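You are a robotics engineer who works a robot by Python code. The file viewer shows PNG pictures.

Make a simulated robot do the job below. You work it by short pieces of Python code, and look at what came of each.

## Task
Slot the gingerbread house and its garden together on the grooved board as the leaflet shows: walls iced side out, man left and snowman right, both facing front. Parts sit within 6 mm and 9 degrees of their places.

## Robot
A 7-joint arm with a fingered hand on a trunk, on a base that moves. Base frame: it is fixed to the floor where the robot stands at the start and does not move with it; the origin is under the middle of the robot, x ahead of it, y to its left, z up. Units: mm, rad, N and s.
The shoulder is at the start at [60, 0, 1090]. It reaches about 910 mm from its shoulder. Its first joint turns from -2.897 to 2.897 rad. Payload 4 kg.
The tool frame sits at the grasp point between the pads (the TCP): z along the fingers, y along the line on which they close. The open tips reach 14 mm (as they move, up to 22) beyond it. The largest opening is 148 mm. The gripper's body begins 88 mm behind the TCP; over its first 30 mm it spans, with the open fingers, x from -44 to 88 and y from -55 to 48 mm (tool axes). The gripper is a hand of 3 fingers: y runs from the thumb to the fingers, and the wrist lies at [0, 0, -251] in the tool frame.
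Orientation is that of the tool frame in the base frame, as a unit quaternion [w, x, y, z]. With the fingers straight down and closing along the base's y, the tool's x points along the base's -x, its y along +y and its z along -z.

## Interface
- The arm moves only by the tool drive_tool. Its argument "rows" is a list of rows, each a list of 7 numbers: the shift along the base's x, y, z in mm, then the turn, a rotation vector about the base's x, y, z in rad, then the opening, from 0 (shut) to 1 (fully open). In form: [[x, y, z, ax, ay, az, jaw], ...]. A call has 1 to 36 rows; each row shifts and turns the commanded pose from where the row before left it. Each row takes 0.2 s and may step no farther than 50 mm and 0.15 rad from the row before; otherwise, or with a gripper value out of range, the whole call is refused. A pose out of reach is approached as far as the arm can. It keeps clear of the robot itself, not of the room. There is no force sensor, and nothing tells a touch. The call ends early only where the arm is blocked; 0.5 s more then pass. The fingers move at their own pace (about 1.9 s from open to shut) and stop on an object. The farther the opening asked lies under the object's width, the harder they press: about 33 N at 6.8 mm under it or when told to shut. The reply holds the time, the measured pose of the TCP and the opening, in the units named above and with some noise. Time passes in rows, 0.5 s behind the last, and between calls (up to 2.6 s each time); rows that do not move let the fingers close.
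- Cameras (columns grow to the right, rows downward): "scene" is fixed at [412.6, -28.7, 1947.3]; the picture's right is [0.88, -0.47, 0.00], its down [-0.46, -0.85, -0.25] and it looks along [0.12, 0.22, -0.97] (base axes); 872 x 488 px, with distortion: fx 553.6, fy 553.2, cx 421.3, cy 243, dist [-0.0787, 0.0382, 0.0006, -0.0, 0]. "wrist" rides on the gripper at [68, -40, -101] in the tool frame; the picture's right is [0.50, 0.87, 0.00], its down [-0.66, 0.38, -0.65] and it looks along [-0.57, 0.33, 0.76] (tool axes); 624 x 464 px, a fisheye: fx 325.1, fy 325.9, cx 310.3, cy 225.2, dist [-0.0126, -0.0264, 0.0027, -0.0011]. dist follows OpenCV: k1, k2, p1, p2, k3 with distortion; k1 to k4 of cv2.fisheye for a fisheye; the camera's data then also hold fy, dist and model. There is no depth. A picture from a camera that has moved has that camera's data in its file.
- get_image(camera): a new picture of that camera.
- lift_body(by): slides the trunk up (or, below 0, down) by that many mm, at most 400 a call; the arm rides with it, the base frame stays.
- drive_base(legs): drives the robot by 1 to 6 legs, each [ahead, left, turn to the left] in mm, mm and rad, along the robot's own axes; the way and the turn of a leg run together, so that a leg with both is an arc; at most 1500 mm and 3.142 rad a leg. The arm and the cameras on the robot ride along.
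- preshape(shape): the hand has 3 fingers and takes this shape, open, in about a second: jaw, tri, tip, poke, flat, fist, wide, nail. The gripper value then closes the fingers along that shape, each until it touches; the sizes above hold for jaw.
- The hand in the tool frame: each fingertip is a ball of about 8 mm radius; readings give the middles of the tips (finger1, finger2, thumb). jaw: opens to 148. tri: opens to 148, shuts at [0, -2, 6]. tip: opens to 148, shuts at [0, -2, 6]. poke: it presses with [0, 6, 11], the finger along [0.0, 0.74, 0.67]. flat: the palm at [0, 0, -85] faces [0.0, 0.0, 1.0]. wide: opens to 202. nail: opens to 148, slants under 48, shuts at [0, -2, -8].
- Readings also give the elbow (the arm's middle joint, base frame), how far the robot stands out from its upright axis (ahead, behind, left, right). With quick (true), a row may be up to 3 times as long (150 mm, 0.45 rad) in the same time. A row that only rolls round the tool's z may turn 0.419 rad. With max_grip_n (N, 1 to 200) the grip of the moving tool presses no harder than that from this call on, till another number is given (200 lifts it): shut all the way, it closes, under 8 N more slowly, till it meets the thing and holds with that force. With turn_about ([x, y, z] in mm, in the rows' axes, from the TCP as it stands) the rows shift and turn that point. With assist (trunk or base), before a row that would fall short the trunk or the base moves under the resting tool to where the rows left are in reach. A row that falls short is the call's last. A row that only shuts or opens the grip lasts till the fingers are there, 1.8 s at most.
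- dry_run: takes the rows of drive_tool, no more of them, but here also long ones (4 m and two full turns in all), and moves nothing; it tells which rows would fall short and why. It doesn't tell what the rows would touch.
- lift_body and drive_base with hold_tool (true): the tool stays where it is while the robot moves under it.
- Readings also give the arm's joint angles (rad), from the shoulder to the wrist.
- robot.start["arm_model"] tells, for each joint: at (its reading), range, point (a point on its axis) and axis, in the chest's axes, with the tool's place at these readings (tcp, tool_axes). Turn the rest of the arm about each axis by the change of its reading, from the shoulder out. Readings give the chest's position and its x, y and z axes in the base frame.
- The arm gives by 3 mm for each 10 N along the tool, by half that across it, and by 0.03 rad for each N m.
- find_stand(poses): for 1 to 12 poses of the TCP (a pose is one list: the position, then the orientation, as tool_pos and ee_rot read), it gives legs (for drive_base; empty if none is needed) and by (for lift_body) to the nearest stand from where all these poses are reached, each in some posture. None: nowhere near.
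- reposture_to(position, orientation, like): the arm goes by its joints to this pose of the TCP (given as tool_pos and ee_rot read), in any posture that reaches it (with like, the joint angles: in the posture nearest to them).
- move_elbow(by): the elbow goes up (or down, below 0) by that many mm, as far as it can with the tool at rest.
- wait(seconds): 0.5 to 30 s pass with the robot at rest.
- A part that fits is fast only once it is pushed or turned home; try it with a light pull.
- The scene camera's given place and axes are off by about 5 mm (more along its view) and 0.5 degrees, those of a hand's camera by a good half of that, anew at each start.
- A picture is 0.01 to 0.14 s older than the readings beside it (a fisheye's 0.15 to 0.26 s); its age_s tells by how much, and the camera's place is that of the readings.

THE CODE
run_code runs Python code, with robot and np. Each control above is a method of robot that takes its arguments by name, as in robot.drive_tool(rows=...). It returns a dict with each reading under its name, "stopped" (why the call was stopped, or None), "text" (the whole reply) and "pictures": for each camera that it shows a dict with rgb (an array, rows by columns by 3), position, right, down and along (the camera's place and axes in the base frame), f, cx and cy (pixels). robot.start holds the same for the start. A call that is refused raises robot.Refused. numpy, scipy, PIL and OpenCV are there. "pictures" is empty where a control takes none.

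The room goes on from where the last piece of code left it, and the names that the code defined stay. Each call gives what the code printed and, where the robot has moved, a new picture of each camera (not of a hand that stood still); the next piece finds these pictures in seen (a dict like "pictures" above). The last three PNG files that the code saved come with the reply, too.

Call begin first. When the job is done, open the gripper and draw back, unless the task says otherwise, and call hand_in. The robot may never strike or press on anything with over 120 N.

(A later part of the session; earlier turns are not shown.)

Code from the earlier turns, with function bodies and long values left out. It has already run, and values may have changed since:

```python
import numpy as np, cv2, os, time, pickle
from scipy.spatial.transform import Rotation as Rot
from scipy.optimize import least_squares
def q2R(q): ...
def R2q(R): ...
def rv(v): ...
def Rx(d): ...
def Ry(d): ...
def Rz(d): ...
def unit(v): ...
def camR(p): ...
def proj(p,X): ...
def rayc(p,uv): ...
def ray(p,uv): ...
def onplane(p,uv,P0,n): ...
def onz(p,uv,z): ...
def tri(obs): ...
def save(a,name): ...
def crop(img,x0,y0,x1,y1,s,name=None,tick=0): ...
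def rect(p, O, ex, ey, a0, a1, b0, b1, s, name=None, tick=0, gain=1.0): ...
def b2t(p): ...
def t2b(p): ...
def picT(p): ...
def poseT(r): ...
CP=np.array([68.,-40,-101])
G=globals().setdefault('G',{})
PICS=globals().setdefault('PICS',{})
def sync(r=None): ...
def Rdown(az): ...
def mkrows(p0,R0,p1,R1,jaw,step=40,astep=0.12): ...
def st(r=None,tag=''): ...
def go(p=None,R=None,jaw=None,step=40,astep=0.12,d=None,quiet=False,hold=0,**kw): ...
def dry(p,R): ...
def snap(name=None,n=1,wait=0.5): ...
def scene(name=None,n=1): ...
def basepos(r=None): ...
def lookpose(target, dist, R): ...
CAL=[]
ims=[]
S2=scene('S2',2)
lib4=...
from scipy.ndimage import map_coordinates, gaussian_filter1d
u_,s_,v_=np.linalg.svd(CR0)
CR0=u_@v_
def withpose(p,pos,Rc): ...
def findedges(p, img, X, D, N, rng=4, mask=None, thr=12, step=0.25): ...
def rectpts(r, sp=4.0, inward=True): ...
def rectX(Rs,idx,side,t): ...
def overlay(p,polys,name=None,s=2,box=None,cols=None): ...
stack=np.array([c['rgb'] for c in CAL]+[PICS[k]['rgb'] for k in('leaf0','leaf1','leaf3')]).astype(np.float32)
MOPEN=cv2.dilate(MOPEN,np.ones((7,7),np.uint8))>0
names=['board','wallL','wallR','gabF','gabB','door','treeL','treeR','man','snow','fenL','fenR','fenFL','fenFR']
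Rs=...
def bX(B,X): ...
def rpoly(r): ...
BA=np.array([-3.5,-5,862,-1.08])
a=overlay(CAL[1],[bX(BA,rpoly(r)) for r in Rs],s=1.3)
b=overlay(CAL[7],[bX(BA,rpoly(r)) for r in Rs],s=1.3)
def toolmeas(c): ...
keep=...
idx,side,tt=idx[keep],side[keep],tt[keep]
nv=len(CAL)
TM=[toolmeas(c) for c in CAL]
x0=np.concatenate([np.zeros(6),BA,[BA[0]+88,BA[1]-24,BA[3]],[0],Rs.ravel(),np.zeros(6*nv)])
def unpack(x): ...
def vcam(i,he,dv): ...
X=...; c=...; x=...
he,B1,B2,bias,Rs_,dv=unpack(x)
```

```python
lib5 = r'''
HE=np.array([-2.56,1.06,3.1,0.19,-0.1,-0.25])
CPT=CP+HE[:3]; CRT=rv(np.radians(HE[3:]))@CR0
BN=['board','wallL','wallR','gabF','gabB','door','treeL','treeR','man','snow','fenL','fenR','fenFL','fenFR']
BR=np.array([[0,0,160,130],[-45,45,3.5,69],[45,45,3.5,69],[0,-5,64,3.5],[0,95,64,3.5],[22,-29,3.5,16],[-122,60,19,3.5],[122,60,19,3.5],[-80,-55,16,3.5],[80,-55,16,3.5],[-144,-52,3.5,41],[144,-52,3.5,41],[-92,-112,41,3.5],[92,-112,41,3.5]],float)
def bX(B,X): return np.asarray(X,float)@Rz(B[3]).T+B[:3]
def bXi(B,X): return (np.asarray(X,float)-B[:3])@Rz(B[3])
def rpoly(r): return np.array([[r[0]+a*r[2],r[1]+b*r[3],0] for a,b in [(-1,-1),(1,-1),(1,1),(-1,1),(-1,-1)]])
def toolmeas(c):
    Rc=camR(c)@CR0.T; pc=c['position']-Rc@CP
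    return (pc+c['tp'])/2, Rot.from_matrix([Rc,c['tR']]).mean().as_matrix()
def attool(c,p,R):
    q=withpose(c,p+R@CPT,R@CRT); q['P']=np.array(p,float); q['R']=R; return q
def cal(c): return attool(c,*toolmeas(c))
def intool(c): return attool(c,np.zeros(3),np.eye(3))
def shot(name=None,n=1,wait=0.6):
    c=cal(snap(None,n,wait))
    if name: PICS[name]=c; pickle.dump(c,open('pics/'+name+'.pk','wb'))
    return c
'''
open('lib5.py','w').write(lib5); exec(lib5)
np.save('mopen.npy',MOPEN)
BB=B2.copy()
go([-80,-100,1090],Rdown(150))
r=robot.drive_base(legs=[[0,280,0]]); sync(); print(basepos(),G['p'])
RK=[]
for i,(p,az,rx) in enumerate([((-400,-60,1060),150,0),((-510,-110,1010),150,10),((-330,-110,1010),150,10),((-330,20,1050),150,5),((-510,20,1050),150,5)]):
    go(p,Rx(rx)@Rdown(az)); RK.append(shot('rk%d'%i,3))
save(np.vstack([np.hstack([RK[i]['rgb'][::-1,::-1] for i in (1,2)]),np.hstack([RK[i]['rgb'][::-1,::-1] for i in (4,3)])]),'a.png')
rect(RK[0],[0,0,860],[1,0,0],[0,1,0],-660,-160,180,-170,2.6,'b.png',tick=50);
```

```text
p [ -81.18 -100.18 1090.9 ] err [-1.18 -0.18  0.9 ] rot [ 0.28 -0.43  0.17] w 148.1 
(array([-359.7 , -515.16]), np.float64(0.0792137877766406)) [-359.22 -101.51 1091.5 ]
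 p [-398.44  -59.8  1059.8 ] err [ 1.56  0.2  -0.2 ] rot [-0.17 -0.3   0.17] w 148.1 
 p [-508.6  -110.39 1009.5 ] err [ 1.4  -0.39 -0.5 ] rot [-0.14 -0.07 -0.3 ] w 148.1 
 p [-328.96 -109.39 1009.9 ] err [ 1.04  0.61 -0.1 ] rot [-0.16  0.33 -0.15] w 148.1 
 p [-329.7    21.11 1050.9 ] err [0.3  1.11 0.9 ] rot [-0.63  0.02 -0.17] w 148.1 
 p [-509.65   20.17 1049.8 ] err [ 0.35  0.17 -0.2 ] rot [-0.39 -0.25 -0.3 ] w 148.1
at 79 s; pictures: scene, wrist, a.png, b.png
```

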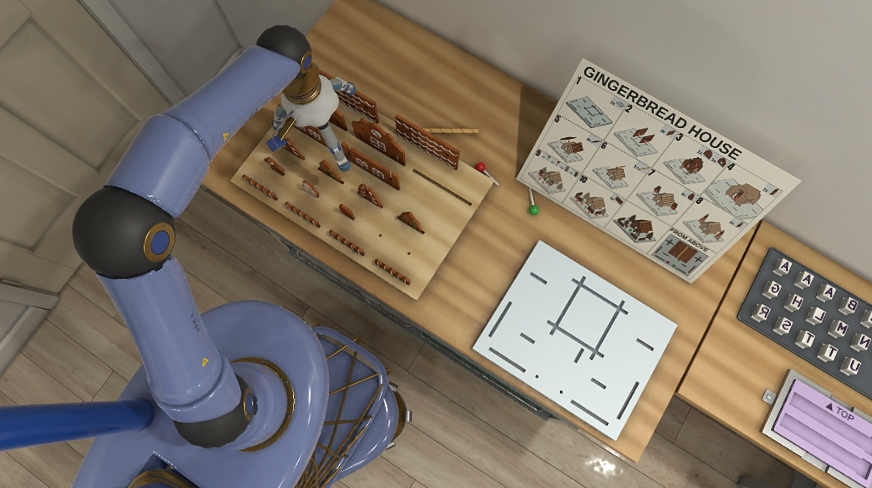

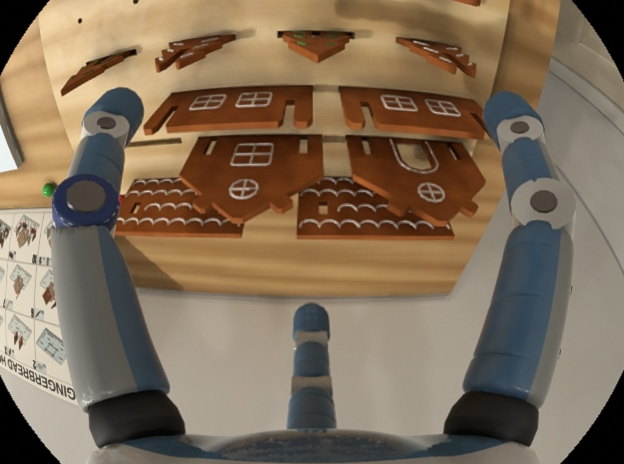

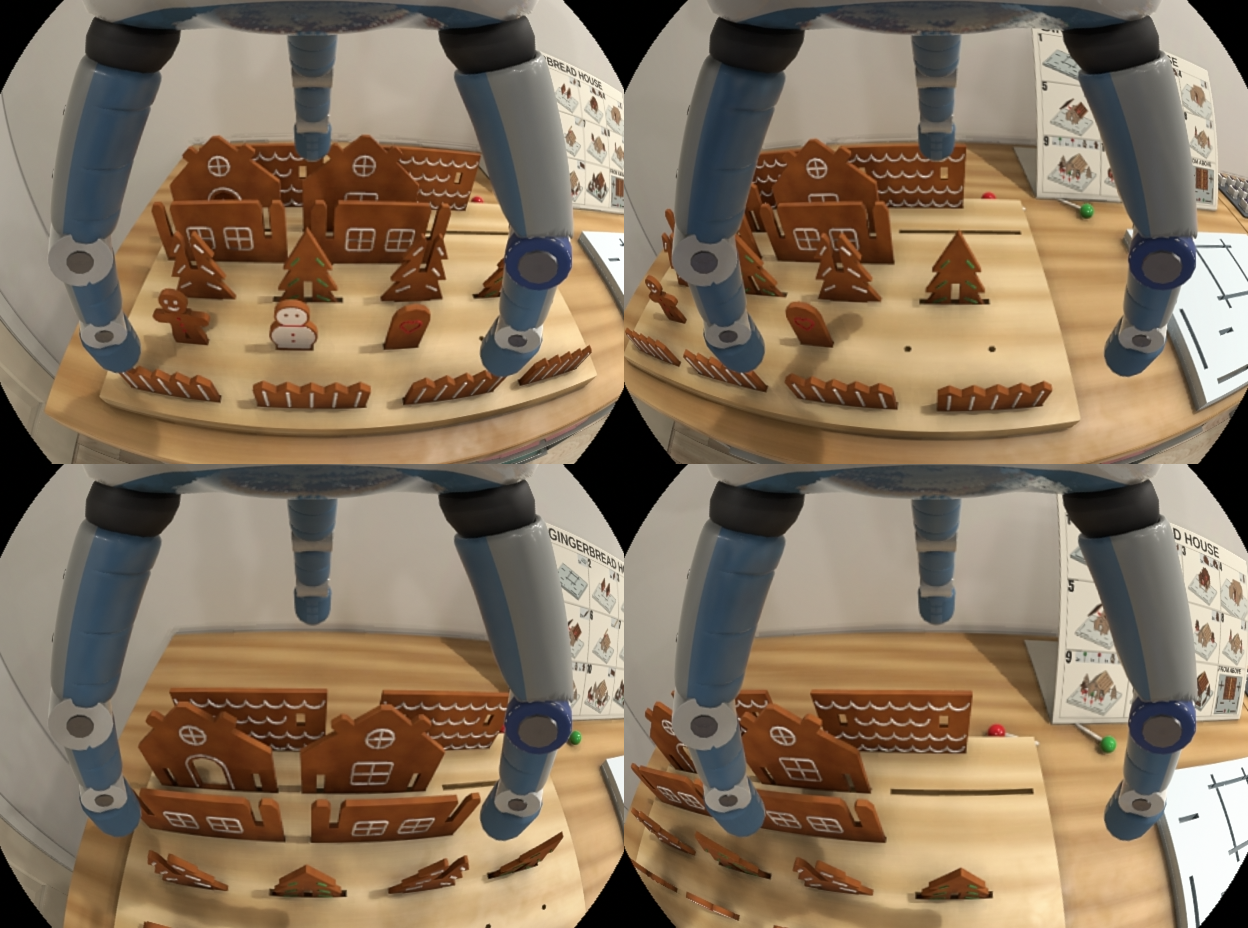

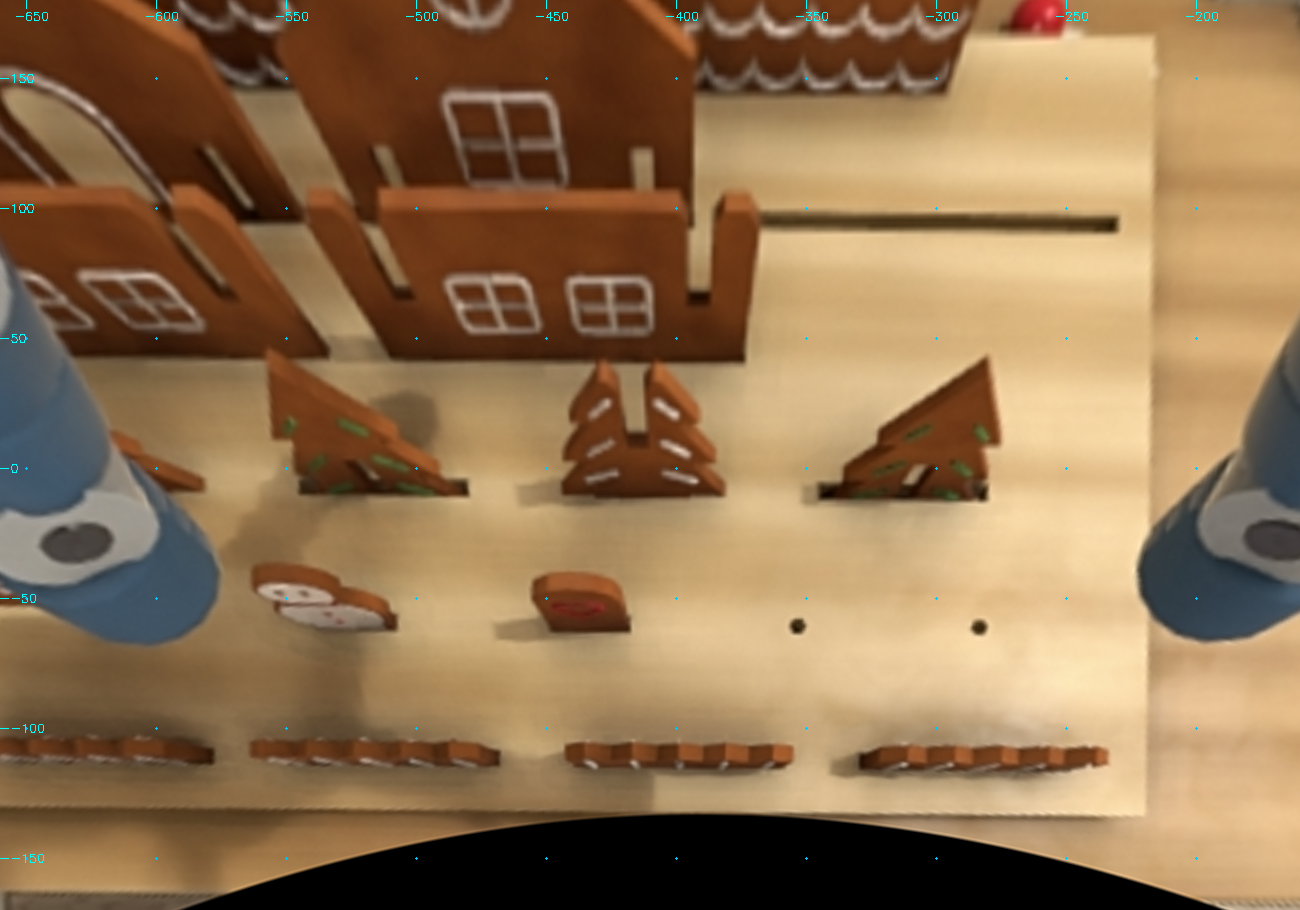

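```python
def blob(c,X,r=6,dark=True):
    uv=proj(c,X); x,y=np.round(uv).astype(int); g=c['rgb'][...,0].astype(float)
    for k in range(2):
        a=g[y-r:y+r+1,x-r:x+r+1]; hi=np.percentile(a,70); w=np.clip(hi-a-0.3*(hi-a.min()),0,None)
        yy,xx=np.mgrid[y-r:y+r+1,x-r:x+r+1]; e=np.array([(w*xx).sum(),(w*yy).sum()])/w.sum(); x,y=np.round(e).astype(int)
    return e
for X in ([-353,-61,860],[-283,-61.5,860]):
    print(tri([(RK[i],blob(RK[i],X)) for i in (0,2,4)]))
KY=-0.45; KO=np.array([-400,-60.6,860.]); KU=Rz(KY)@[1,0,0]; KV=Rz(KY)@[0,1,0]
def rowrect(c,row,a0,a1,z0,z1,s,tick=10,off=-3,gain=1.3):
    return rect(c,KO+KV*(52*(row-1)+off),KU,[0,0,1],a0,a1,z1,z0,s,tick=tick,gain=gain)
a=rowrect(RK[1],3,-290,40,-10,80,4.4,20); b=rowrect(RK[4],3,-290,40,-10,80,4.4,20); c=rowrect(RK[0],3,-290,40,-10,80,4.4,20)
save(np.vstack([a,b,c]),'a.png')
a=rowrect(RK[1],4,-290,40,-10,130,4.4,20); b=rowrect(RK[4],4,-290,40,-10,130,4.4,20)
save(np.vstack([a,b]),'b.png')
```

```text
Traceback (most recent call last):
  File "code15", line 9, in <module>
    print(tri([(RK[i],blob(RK[i],X)) for i in (0,2,4)]))
                      ~~~~^^^^^^^^^
  File "code15", line 5, in blob
    a=g[y-r:y+r+1,x-r:x+r+1]; hi=np.percentile(a,70); w=np.clip(hi-a-0.3*(hi-a.min()),0,None)
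                                 ~~~~~~~~~~~~~^^^^^^
IndexError: index -1 is out of bounds for axis 0 with size 0
at 79 s; pictures: none, as the robot has not moved
```

```python
for X in ([-353,-61,860],[-283,-61.5,860]):
    print(tri([(RK[i],blob(RK[i],X)) for i in (0,2)]))
KY=-0.45; KO=np.array([-400,-60.6,860.]); KU=Rz(KY)@[1,0,0]; KV=Rz(KY)@[0,1,0]
def rowrect(c,row,a0,a1,z0,z1,s,tick=10,off=-3,gain=1.3):
    return rect(c,KO+KV*(52*(row-1)+off),KU,[0,0,1],a0,a1,z1,z0,s,tick=tick,gain=gain)
a=rowrect(RK[1],3,-290,40,-10,80,4.4,20); b=rowrect(RK[4],3,-290,40,-10,80,4.4,20); c=rowrect(RK[0],3,-290,40,-10,80,4.4,20)
save(np.vstack([a,b,c]),'a.png')
a=rowrect(RK[1],4,-290,40,-10,130,4.4,20); b=rowrect(RK[4],4,-290,40,-10,130,4.4,20)
save(np.vstack([a,b]),'b.png')
```

```text
(array([-353.06,  -60.49,  860.09]), array([0.48, 0.44]))
(array([-283.16,  -61.03,  859.78]), array([0.31, 0.27]))
at 79 s; pictures: a.png, b.png
```

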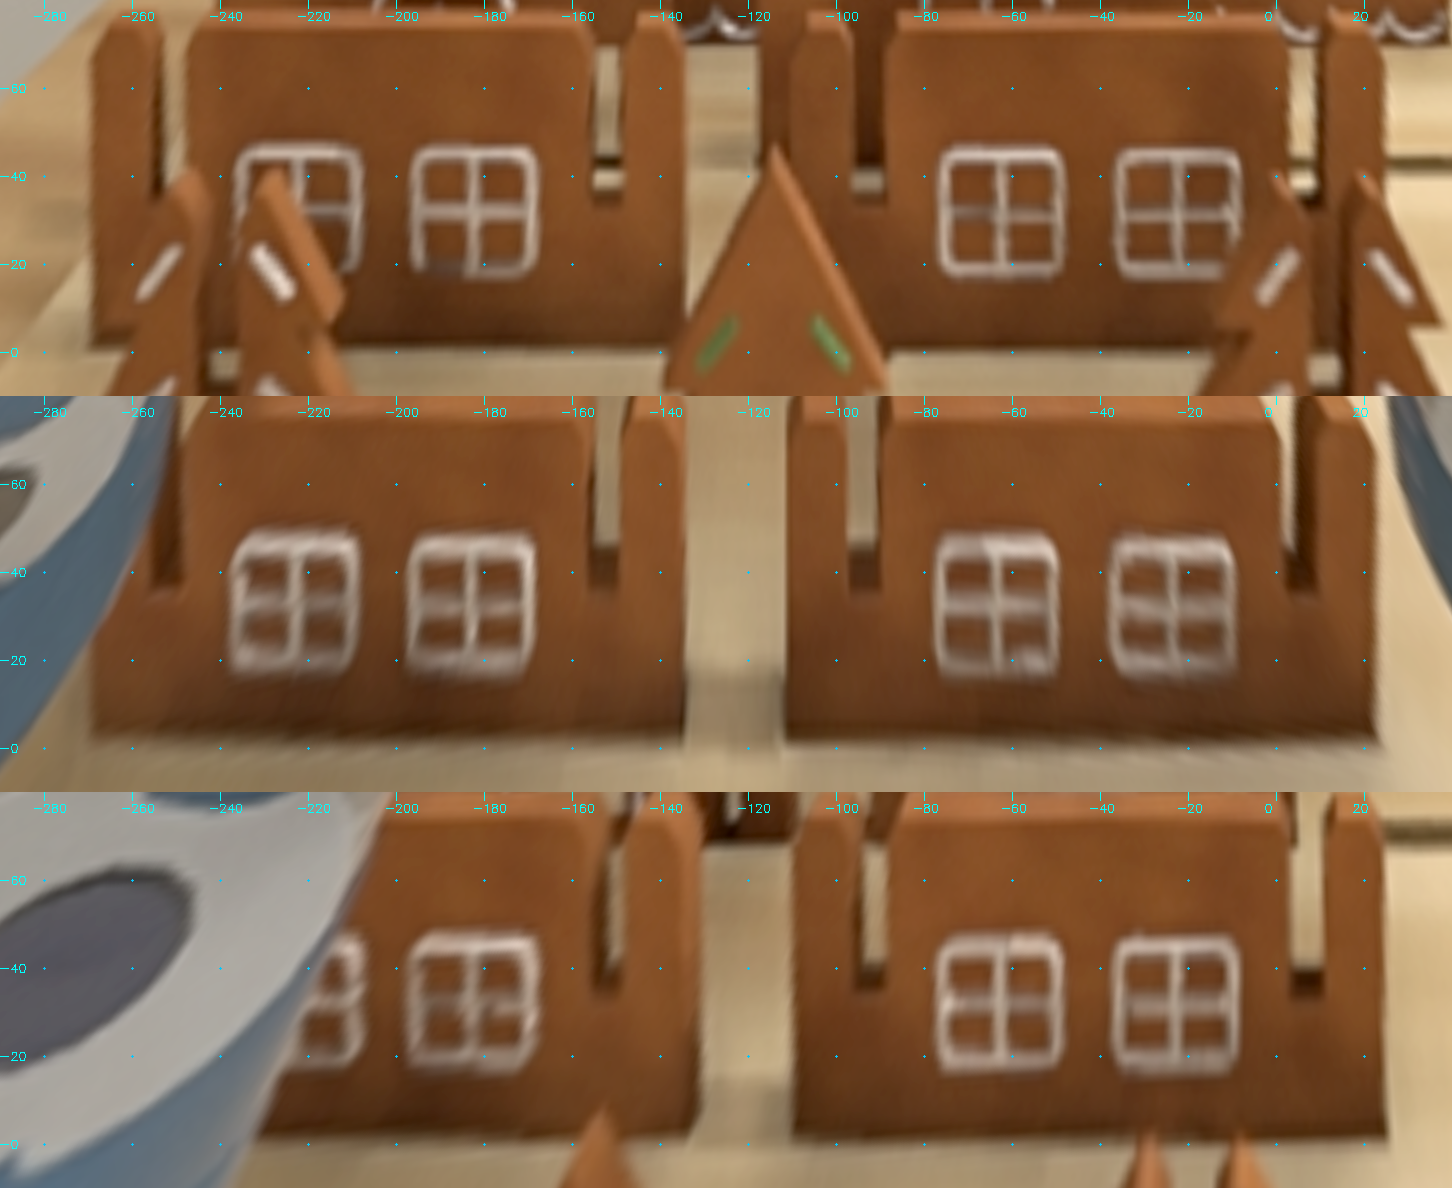

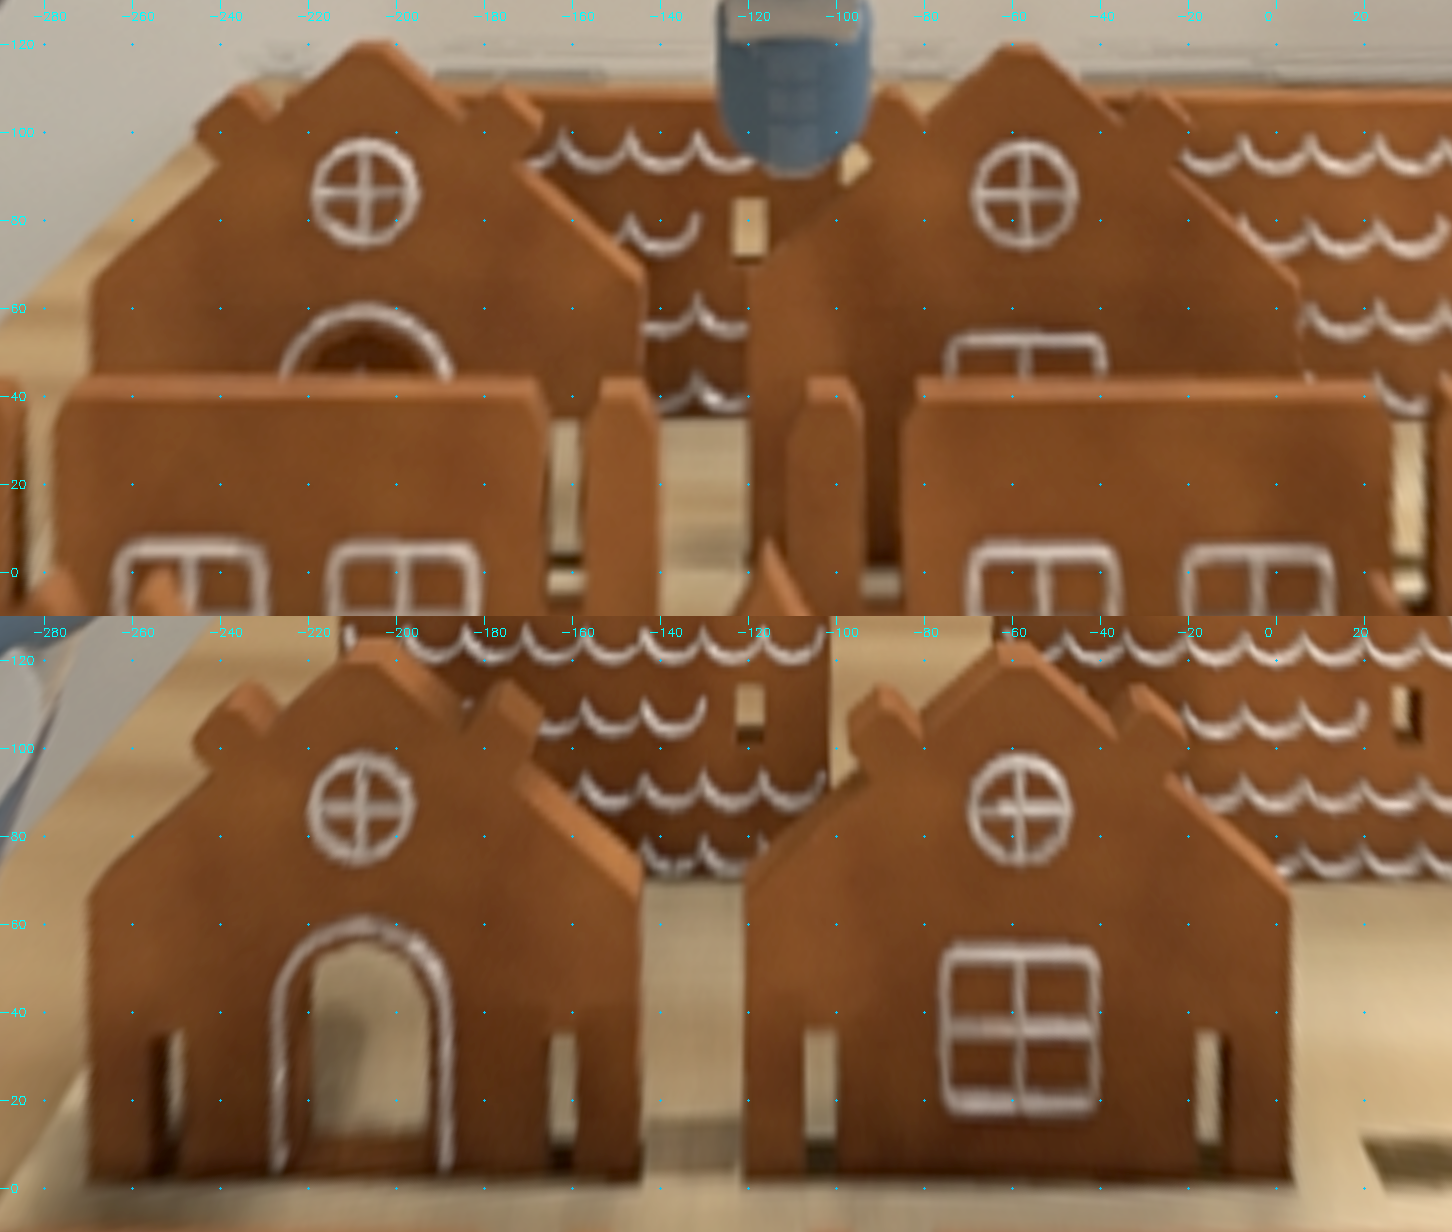

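```python
a=rowrect(RK[1],2,-290,20,-10,100,4.6,20); b=rowrect(RK[2],2,-120,190,-10,100,4.6,20)
save(np.vstack([a,b]),'a.png')
a=rowrect(RK[1],1,-290,20,-10,75,4.6,20); b=rowrect(RK[1],0,-290,20,-10,50,4.6,20); c=rowrect(RK[2],0,-120,190,-10,50,4.6,20)
save(np.vstack([a,b,c]),'b.png')
a=rowrect(RK[3],5,-100,130,-10,120,4.6,20); b=rowrect(RK[4],5,-290,-60,-10,120,4.6,20)
save(np.vstack([a,b]),'c.png')
```

```text
at 79 s; pictures: a.png, b.png, c.png
```

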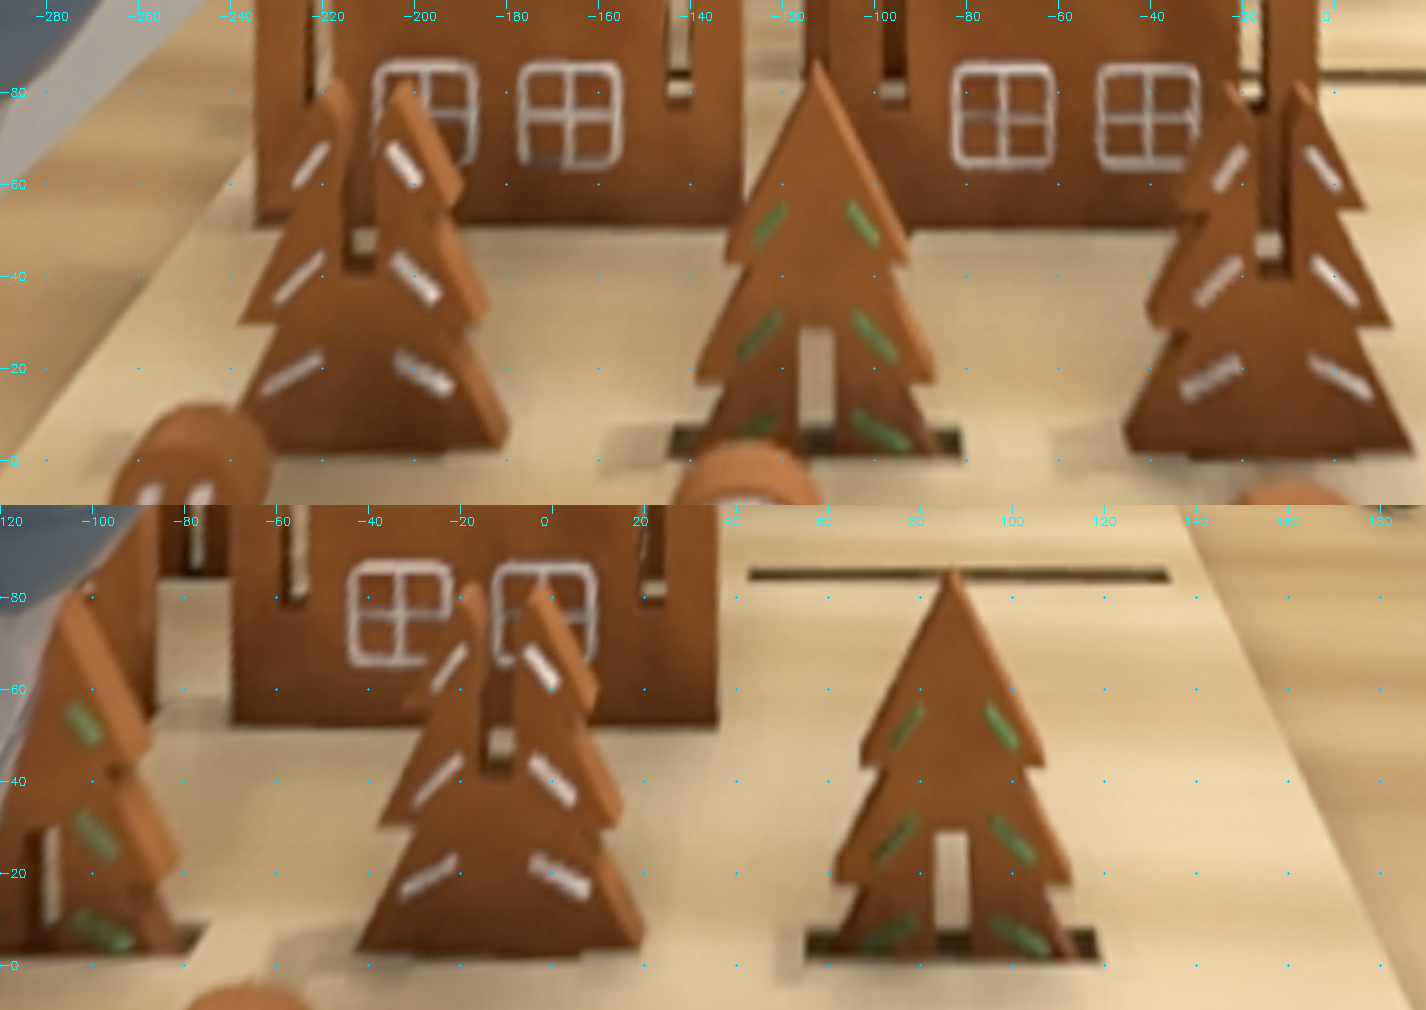

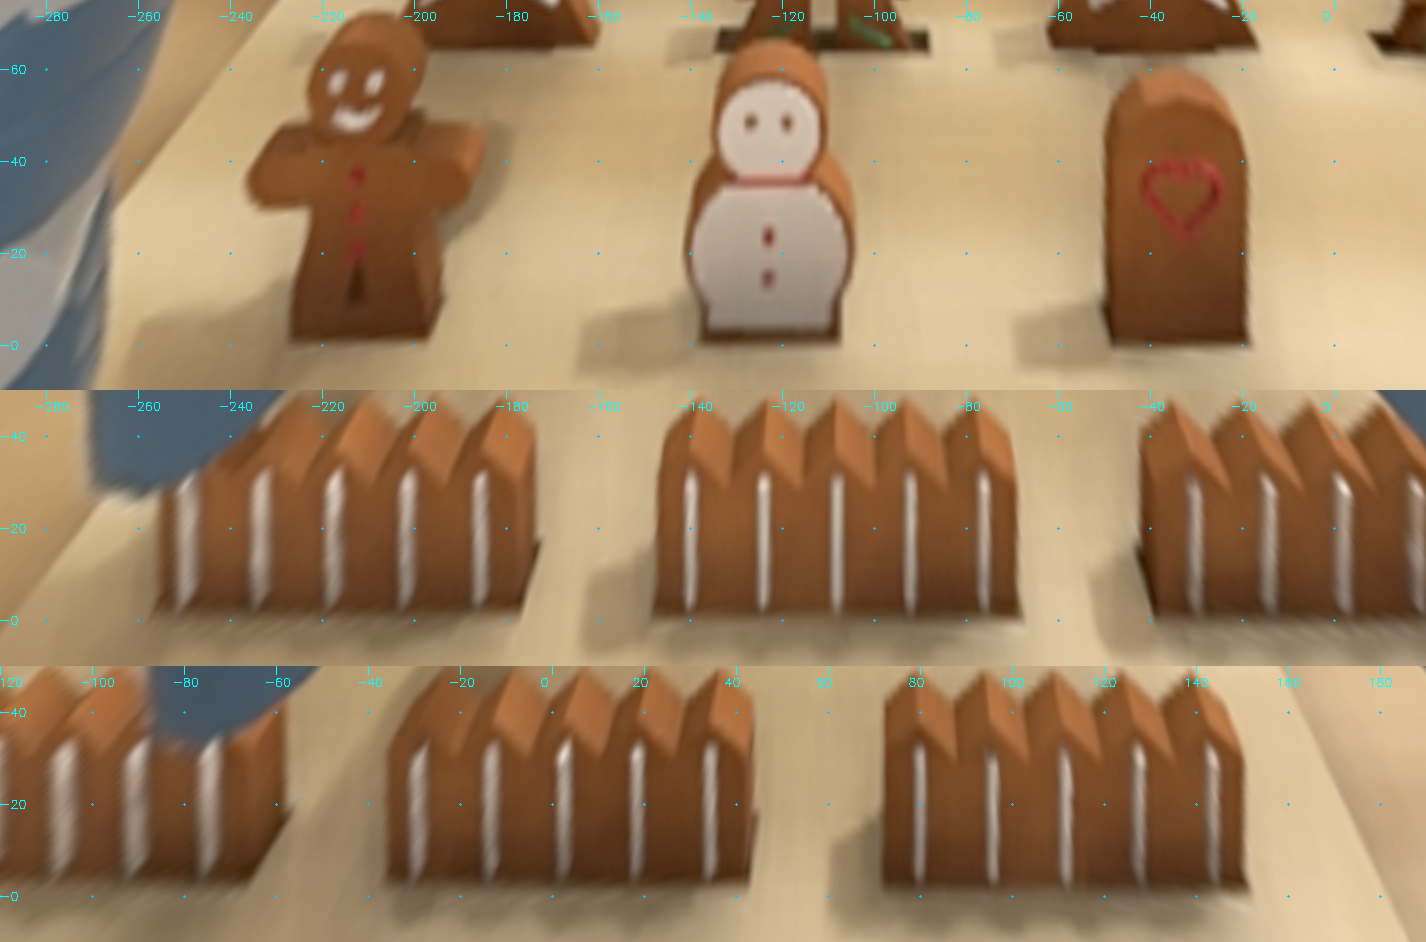

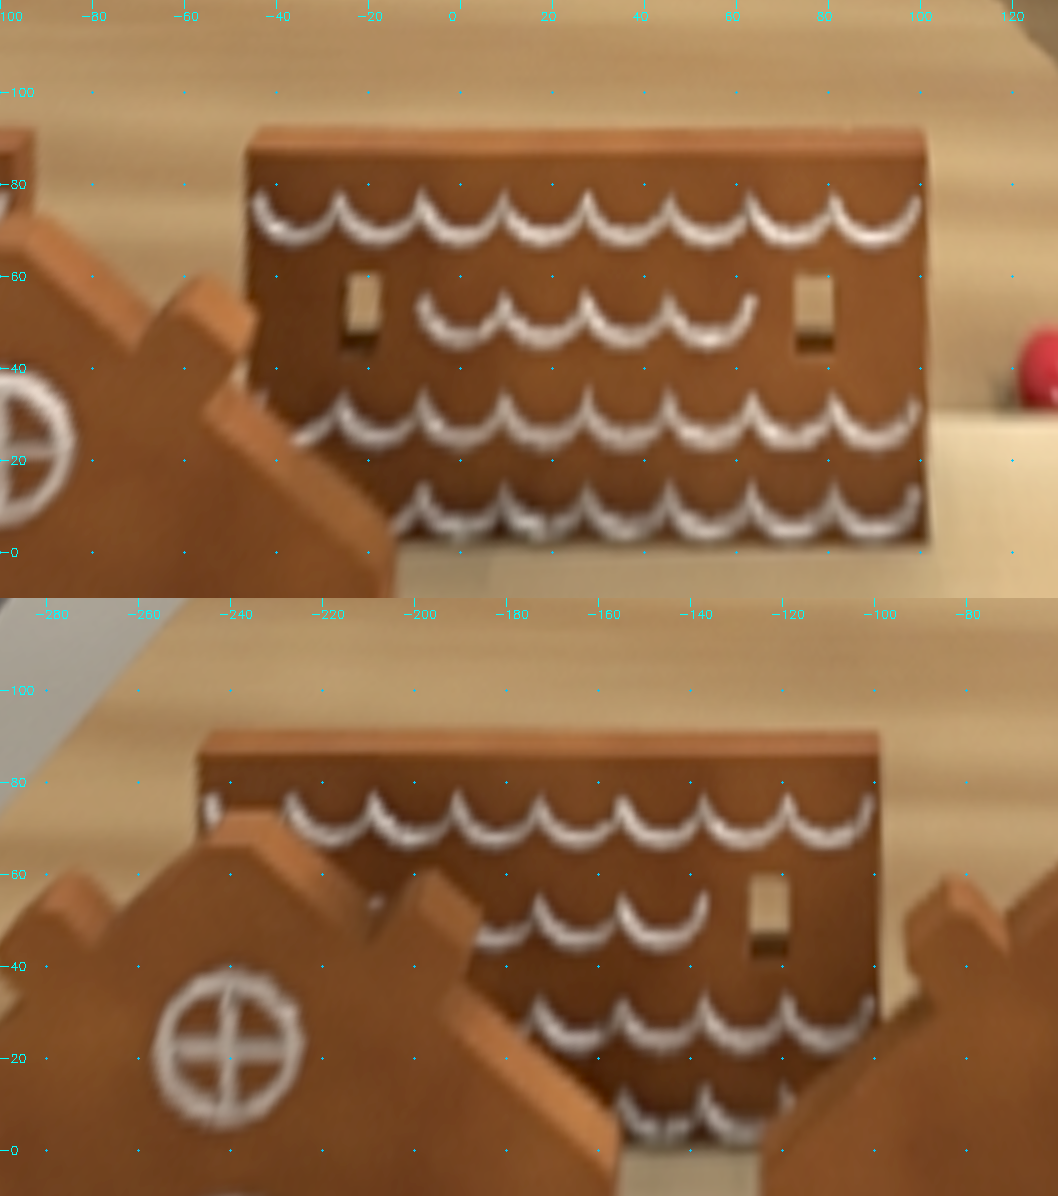

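```python
go([-330,-150,1080],Rdown(150))
ims=[]
for shape in ('jaw','tip','nail'):
    robot.preshape(shape=shape); G['jaw']=1.0
    for j in (0.5,0.3,0.2,0.1,0.0):
        r=go(jaw=j,quiet=True); c=shot('hand_%s_%d'%(shape,j*100)); print(shape,j,c['w'],c['tips'].tolist())
        if j in (0.3,0.1,0.0): ims.append(cv2.resize(c['rgb'],None,fx=.75,fy=.75,interpolation=cv2.INTER_AREA))
save(np.vstack([np.hstack(ims[i*3:i*3+3]) for i in range(3)]),'a.png')
robot.preshape(shape='jaw'); G['jaw']=1.0; st(robot.wait(seconds=.5))
```

```text
p [-328.59 -148.82 1077.7 ] err [ 1.41  1.18 -2.3 ] rot [-0.2   0.11 -0.06] w 148.1 
jaw 0.5 72.9 [[38.2, 21.6, 5.8], [-38.2, 23.4, 6.3], [0.5, -45.3, 6.2]]
jaw 0.3 44.0 [[26.5, 15.0, 6.3], [-26.2, 14.8, 6.3], [0.8, -29.6, 6.1]]
jaw 0.2 30.0 [[20.4, 12.0, 5.9], [-20.0, 12.2, 6.1], [0.7, -23.0, 6.1]]
jaw 0.1 15.1 [[13.2, 7.1, 5.5], [-12.3, 7.9, 6.5], [-0.7, -14.4, 6.0]]
jaw 0.0 0.3 [[5.4, 3.7, 5.0], [-5.2, 3.0, 6.1], [0.1, -5.0, 5.2]]
tip 0.5 73.2 [[39.5, 21.5, 5.3], [-38.5, 23.2, 6.0], [-0.6, -45.4, 6.0]]
tip 0.3 44.1 [[26.5, 15.4, 6.0], [-25.6, 14.8, 5.6], [0.1, -29.9, 6.0]]
tip 0.2 29.3 [[20.6, 11.3, 6.0], [-19.6, 10.9, 6.6], [-0.3, -23.3, 6.1]]
tip 0.1 13.9 [[12.5, 7.9, 6.3], [-13.5, 8.8, 6.3], [0.1, -15.9, 6.0]]
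tip 0.0 0.0 [[5.1, 2.6, 6.5], [-4.7, 3.3, 5.6], [0.0, -5.5, 4.4]]
nail 0.5 72.8 [[37.6, 22.7, 5.6], [-37.2, 21.7, 6.4], [0.2, -45.1, 5.2]]
nail 0.3 46.3 [[26.1, 15.0, -8.1], [-26.6, 14.8, -8.5], [-0.4, -30.0, -7.9]]
nail 0.2 29.8 [[19.1, 12.1, -8.4], [-19.8, 11.6, -7.9], [0.0, -22.8, -7.8]]
nail 0.1 13.7 [[13.3, 7.9, -8.2], [-13.7, 6.6, -8.3], [0.5, -15.3, -7.9]]
nail 0.0 0.0 [[6.8, 2.7, -8.2], [-4.5, 4.4, -8.5], [0.4, -5.3, -7.6]]
 p [-328.91 -149.79 1077.3 ] err [ 1.09  0.21 -2.7 ] rot [-0.16 -0.04 -0.17] w 147.7
at 115 s; pictures: scene, wrist, a.png
```

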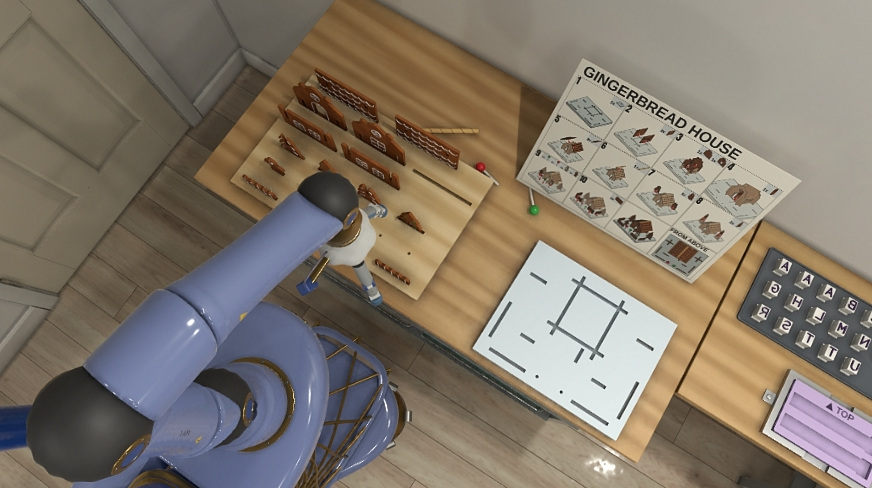

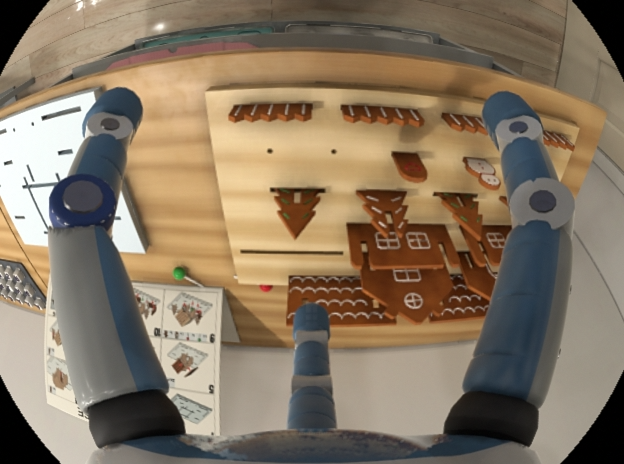

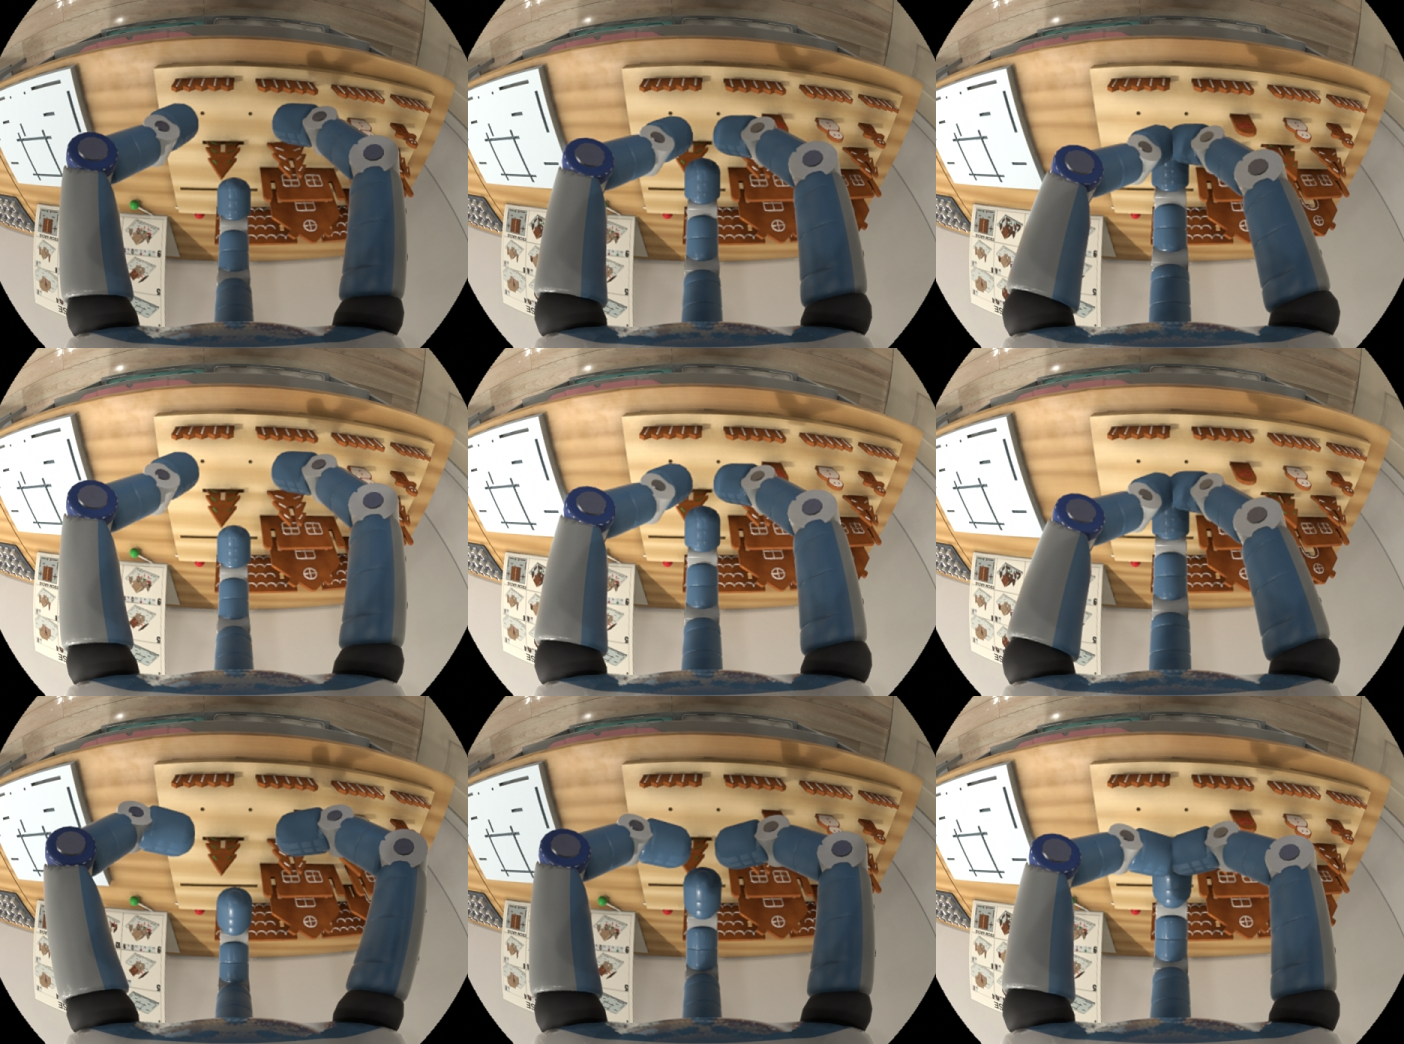

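```python
ims=[]
for k in ('hand_jaw_30','hand_jaw_10','hand_nail_10'):
    c=intool(PICS[k])
    e=unit([0.866,0.5,0]); n=np.array([0.5,-0.866,0])
    a=rect(c,[0,0,0],[0,-1,0],[0,0,1],-10,90,-100,25,4.5,tick=10,gain=1.3)
    ims.append(a)
save(np.hstack(ims),'a.png')
for k,pts in (('hand_jaw_30',[(120,200),(212,166)]),('hand_jaw_10',[(160,212),(252,180)]),('hand_nail_10',[(110,200),(224,171)])):
    c=intool(PICS[k]); print(k,[onplane(c,uv,[x,0,0],[1,0,0]) for uv,x in zip(pts,(10,8))])
c=intool(CAL[0]); print([onplane(c,uv,[x,0,0],[1,0,0]) for uv,x in zip([(86,195),(106,123)],(10,8))])
```

```text
hand_jaw_30 [array([ 10.  , -57.75, -44.72]), array([  8.  , -40.8 , -13.92])]
hand_jaw_10 [array([ 10.  , -47.57, -42.92]), array([  8.  , -27.3 , -11.83])]
hand_nail_10 [array([ 10.  , -59.89, -46.06]), array([  8.  , -36.71, -13.72])]
[array([ 10.  , -65.86, -47.88]), array([  8.  , -78.73, -15.84])]
at 115 s; pictures: a.png
```

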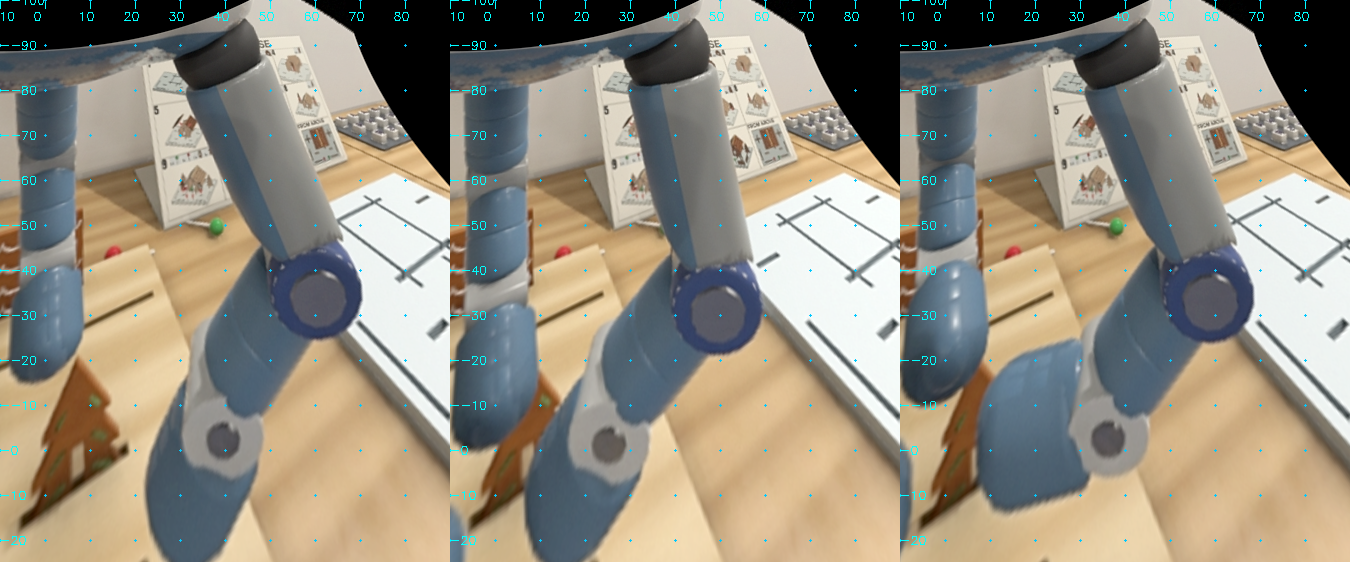

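```python
lib6 = r'''
def sym(half):
    # half: points with x>=0 from the bottom middle outwards and up to the top middle (counter-clockwise)
    h=np.array(half,float); m=h[::-1]*[-1,1]; P=np.vstack([h,m])
    k=np.linalg.norm(P-np.roll(P,1,0),axis=1)>1e-6
    return P[k]
def arc(cx,cz,r,a0,a1,n): return [(cx+r*np.cos(a),cz+r*np.sin(a)) for a in np.radians(np.linspace(a0,a1,n))]
PARTS=globals().setdefault('PARTS',{})
PARTS.setdefault('wall',[sym([(67,0),(67,78),(63,84),(56,84),(54,79),(54,46),(46,46),(46,79),(44,84)])])
TH2=3.0
def silh(name,P,R,cpos,sp=2.5,trim=1.2):
    # silhouette points of the part (pose P,R) in part axes: X, D, N (N points into the part)
    c=(np.asarray(cpos)-P)@R; s=np.sign(c[1]); X=[];D=[];N=[]
    for poly in PARTS[name]:
        for a,b in zip(poly,np.roll(poly,-1,0)):
            L=np.linalg.norm(b-a); d=(b-a)/L; m=np.array([d[1],-d[0]])
            vis=(c[[0,2]]-a)@m>0; y=-s*TH2 if vis else s*TH2
            if abs(c[1])<TH2 and not vis: continue
            k=max(1,int((L-2*trim)/sp))
            for t in (min(trim,L/2)+(np.arange(k)+.5)/k*max(L-2*trim,0)):
                q=a+d*t; X.append([q[0],y,q[1]]); D.append([d[0],0,d[1]])
                N.append([0,s,0] if vis else [-m[0],0,-m[1]])
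    return np.array(X,float),np.array(D,float),np.array(N,float)
def samp(rgb,uv): return np.stack([map_coordinates(rgb[...,k].astype(float),[uv[:,1],uv[:,0]],order=1,mode='nearest') for k in range(3)],1)
def isbrown(c): return (c[:,0]>1.28*c[:,1])&(c[:,0]>1.6*c[:,2])&(c[:,0]>25)
def partobs(c,name,P,R,rng,sel=None,white=False):
    X,D,N=silh(name,P,R,c['position'])
    if sel is not None: k=sel(X); X,D,N=X[k],D[k],N[k]
    ok,e,n,g=findedges(c,c['rgb'][...,1].astype(float),X@R.T+P,D@R.T,N@R.T,rng,None,thr=8)
    ci=samp(c['rgb'],e+2.0*n); co=samp(c['rgb'],e-2.5*n)
    ok&=isbrown(ci)&(co[:,1]>ci[:,1]+25)&(co[:,1]>95)&(co[:,0]>0.85*co[:,2])
    if white: ok&=co[:,2]>0.85*co[:,0]
    return X[ok],e[ok],n[ok]
def fitpart(cs,name,P,R,rngs=(8,5,3,2),sig=(3,3,3,3,3,3),piv=(0,0,0),sel=None,white=False,bias=0.15,verbose=True):
    # cs: pictures in the frame in which P,R are given. x: shift (part axes) and turn (deg, part axes) about piv
    cs=cs if isinstance(cs,list) else [cs]; x=np.zeros(6); piv=np.array(piv,float)
    def pose(x):
        R2=R@rv(np.radians(x[3:])); return P+R@(piv+x[:3])-R2@piv,R2
    for rng in rngs:
        obs=[partobs(c,name,*pose(x),rng,sel,white) for c in cs]
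        def res(x):
            P2,R2=pose(x)
            return np.concatenate([(np.sum((proj(c,X@R2.T+P2)-e)*n,1)+bias)/0.5 for c,(X,e,n) in zip(cs,obs) if len(X)]+[x/np.array(sig)])
        s=least_squares(res,x,loss='cauchy',f_scale=max(1.0,rng/2.)); x=s.x
    f=s.fun[:-6]*.5; sd=np.sqrt(np.diag(np.linalg.inv(s.jac.T@s.jac)))
    if verbose: print('fit',name,'n',len(f),'in',int((abs(f)<.8).sum()),'med %.2f'%np.median(abs(f)),'x',x,'sd',sd)
    G['obs']=obs
    return pose(x)
def ppolys(name,P,R,ys=(-3,3)):
    return [np.array([[q[0],y,q[1]] for q in list(poly)+[poly[0]]])@R.T+P for poly in PARTS[name] for y in ys]
def showfit(c,name,P,R,fn='a.png',s=2,box=None,extra=[],pts=True):
    pl=ppolys(name,P,R); a=overlay(c,pl+extra,None,s,box,[(0,255,0),(0,160,255)]*(len(pl)//2)+[(255,0,255)]*len(extra))
    x0,y0=(box or (0,0))[:2]
    if pts and 'obs' in G:
        for e in G['obs'][-1][1]: cv2.circle(a,tuple(np.round((e-[x0,y0]+.5)*s-.5).astype(int)),1,(255,0,0),-1)
    if fn: save(a,fn)
    return a
def boardsamples(which=None):
    idx=[];side=[];tt=[]
    for i,r in enumerate(BR):
        for s_,t_ in rectpts(r,sp=3 if i else 6): idx.append(i);side.append(s_);tt.append(t_)
    idx,side,tt=map(np.array,(idx,side,tt)); X,D,N=rectX(BR,idx,side,tt); keep=np.ones(len(X),bool)
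    for j in range(1,5): keep&=~((idx!=j)&(np.abs(X[:,0]-BR[j,0])<BR[j,2]+2.5)&(np.abs(X[:,1]-BR[j,1])<BR[j,3]+2.5))
    N=N*np.where(idx==0,-1,1)[:,None]
    return X[keep],D[keep],N[keep],idx[keep]
BS=boardsamples()
FILLED=globals().setdefault('FILLED',set())
def toB(c,B):
    R=Rz(B[3]); return attool(c,bXi(B,c['P']),R.T@c['R'])
def fitboard(c,B=None,rngs=(6,4,2.5,2),verbose=True,sig=(1.,1.,1.,.15,.15,.2)):
    # returns the picture with the tool's pose in the BOARD frame
    B=G['B'] if B is None else B; c0=toB(c,B); X,D,N,idx=BS
    k=~np.isin(idx,[BN.index(f) for f in FILLED]); X,D,N,idx=X[k],D[k],N[k],idx[k]; x=np.zeros(6)
    def cam(x): return attool(c,c0['P']+x[:3],rv(np.radians(x[3:]))@c0['R'])
    img=c['rgb'][...,2].astype(float)
    for rng in rngs:
        ok,e,n,g=findedges(cam(x),img,X,D,N,rng,None,thr=12)
        co=samp(c['rgb'],e-2.5*n); ci=samp(c['rgb'],e+2.0*n)
        ok&=(co.min(1)>125)&(co.max(1)-co.min(1)<0.13*co.max(1))&(ci[:,2]<1.25*ci[:,0])
        ok&=(idx==0)|(ci[:,0]<1.25*ci[:,2])
        def res(x): return np.concatenate([(np.sum((proj(cam(x),X[ok])-e[ok])*n[ok],1)+0.24)/0.4,x/np.array(sig)])
        s=least_squares(res,x,loss='cauchy',f_scale=max(1.0,rng/2.)); x=s.x
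    f=s.fun[:-6]*.4; sd=np.sqrt(np.diag(np.linalg.inv(s.jac.T@s.jac)))
    if verbose: print('board n',len(f),'in',int((abs(f)<.6).sum()),'med %.2f'%np.median(abs(f)),'x',x,'sd',sd[:3])
    q=cam(x); q['nin']=int((abs(f)<.6).sum()); q['bx']=x; q['be']=e[ok]
    return q
KO=np.array([-400,-60.1,860.]); KR=Rz(-0.45)
def rackpose(a,row): return KO+KR@[a,52.2*(row-1),-12],KR.copy()
'''
open('lib6.py','w').write(lib6); exec(lib6)
G['B']=BB
for i in (9,10,12): fitboard(cal(CAL[i]))
P,R=rackpose(-43,3)
go([-443,0,1060],Rdown(90-0.45),jaw=0.27)
go(P+KR@[0,3.7,84+25])
c=shot('w1_hover',2)
P1,R1=fitpart(c,'wall',P,R,piv=(0,0,60),sig=(2,2,1,1,.3,.5),sel=lambda X:X[:,2]>14); print(P,P1)
showfit(c,'wall',P1,R1);
```

```text
board n 544 in 544 med 0.08 x [ 0.08 -0.25  0.23 -0.11  0.08  0.02] sd [0.04 0.05 0.06]
board n 559 in 559 med 0.11 x [-0.88 -0.6   0.06 -0.01 -0.01  0.01] sd [0.11 0.15 0.09]
board n 380 in 378 med 0.09 x [ 0.48 -0.13  0.57  0.19  0.09 -0.04] sd [0.11 0.12 0.08]
 p [-441.89   -0.84 1059.3 ] err [ 1.11 -0.84 -0.7 ] rot [-0.2  -0.11 -0.49] w 38.8 
 p [-440.47   48.61  956.5 ] err [ 1.68  0.28 -0.5 ] rot [-0.45 -0.13 -0.33] w 41.3 
fit wall n 68 in 66 med 0.07 x [-0.55  0.06  1.1  -0.03  0.03 -0.22] sd [0.17 0.2  0.59 0.2  0.27 0.14]
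[-442.18   44.63  848.  ] [-442.76   44.67  849.1 ]
at 119 s; pictures: scene, wrist, a.png
```

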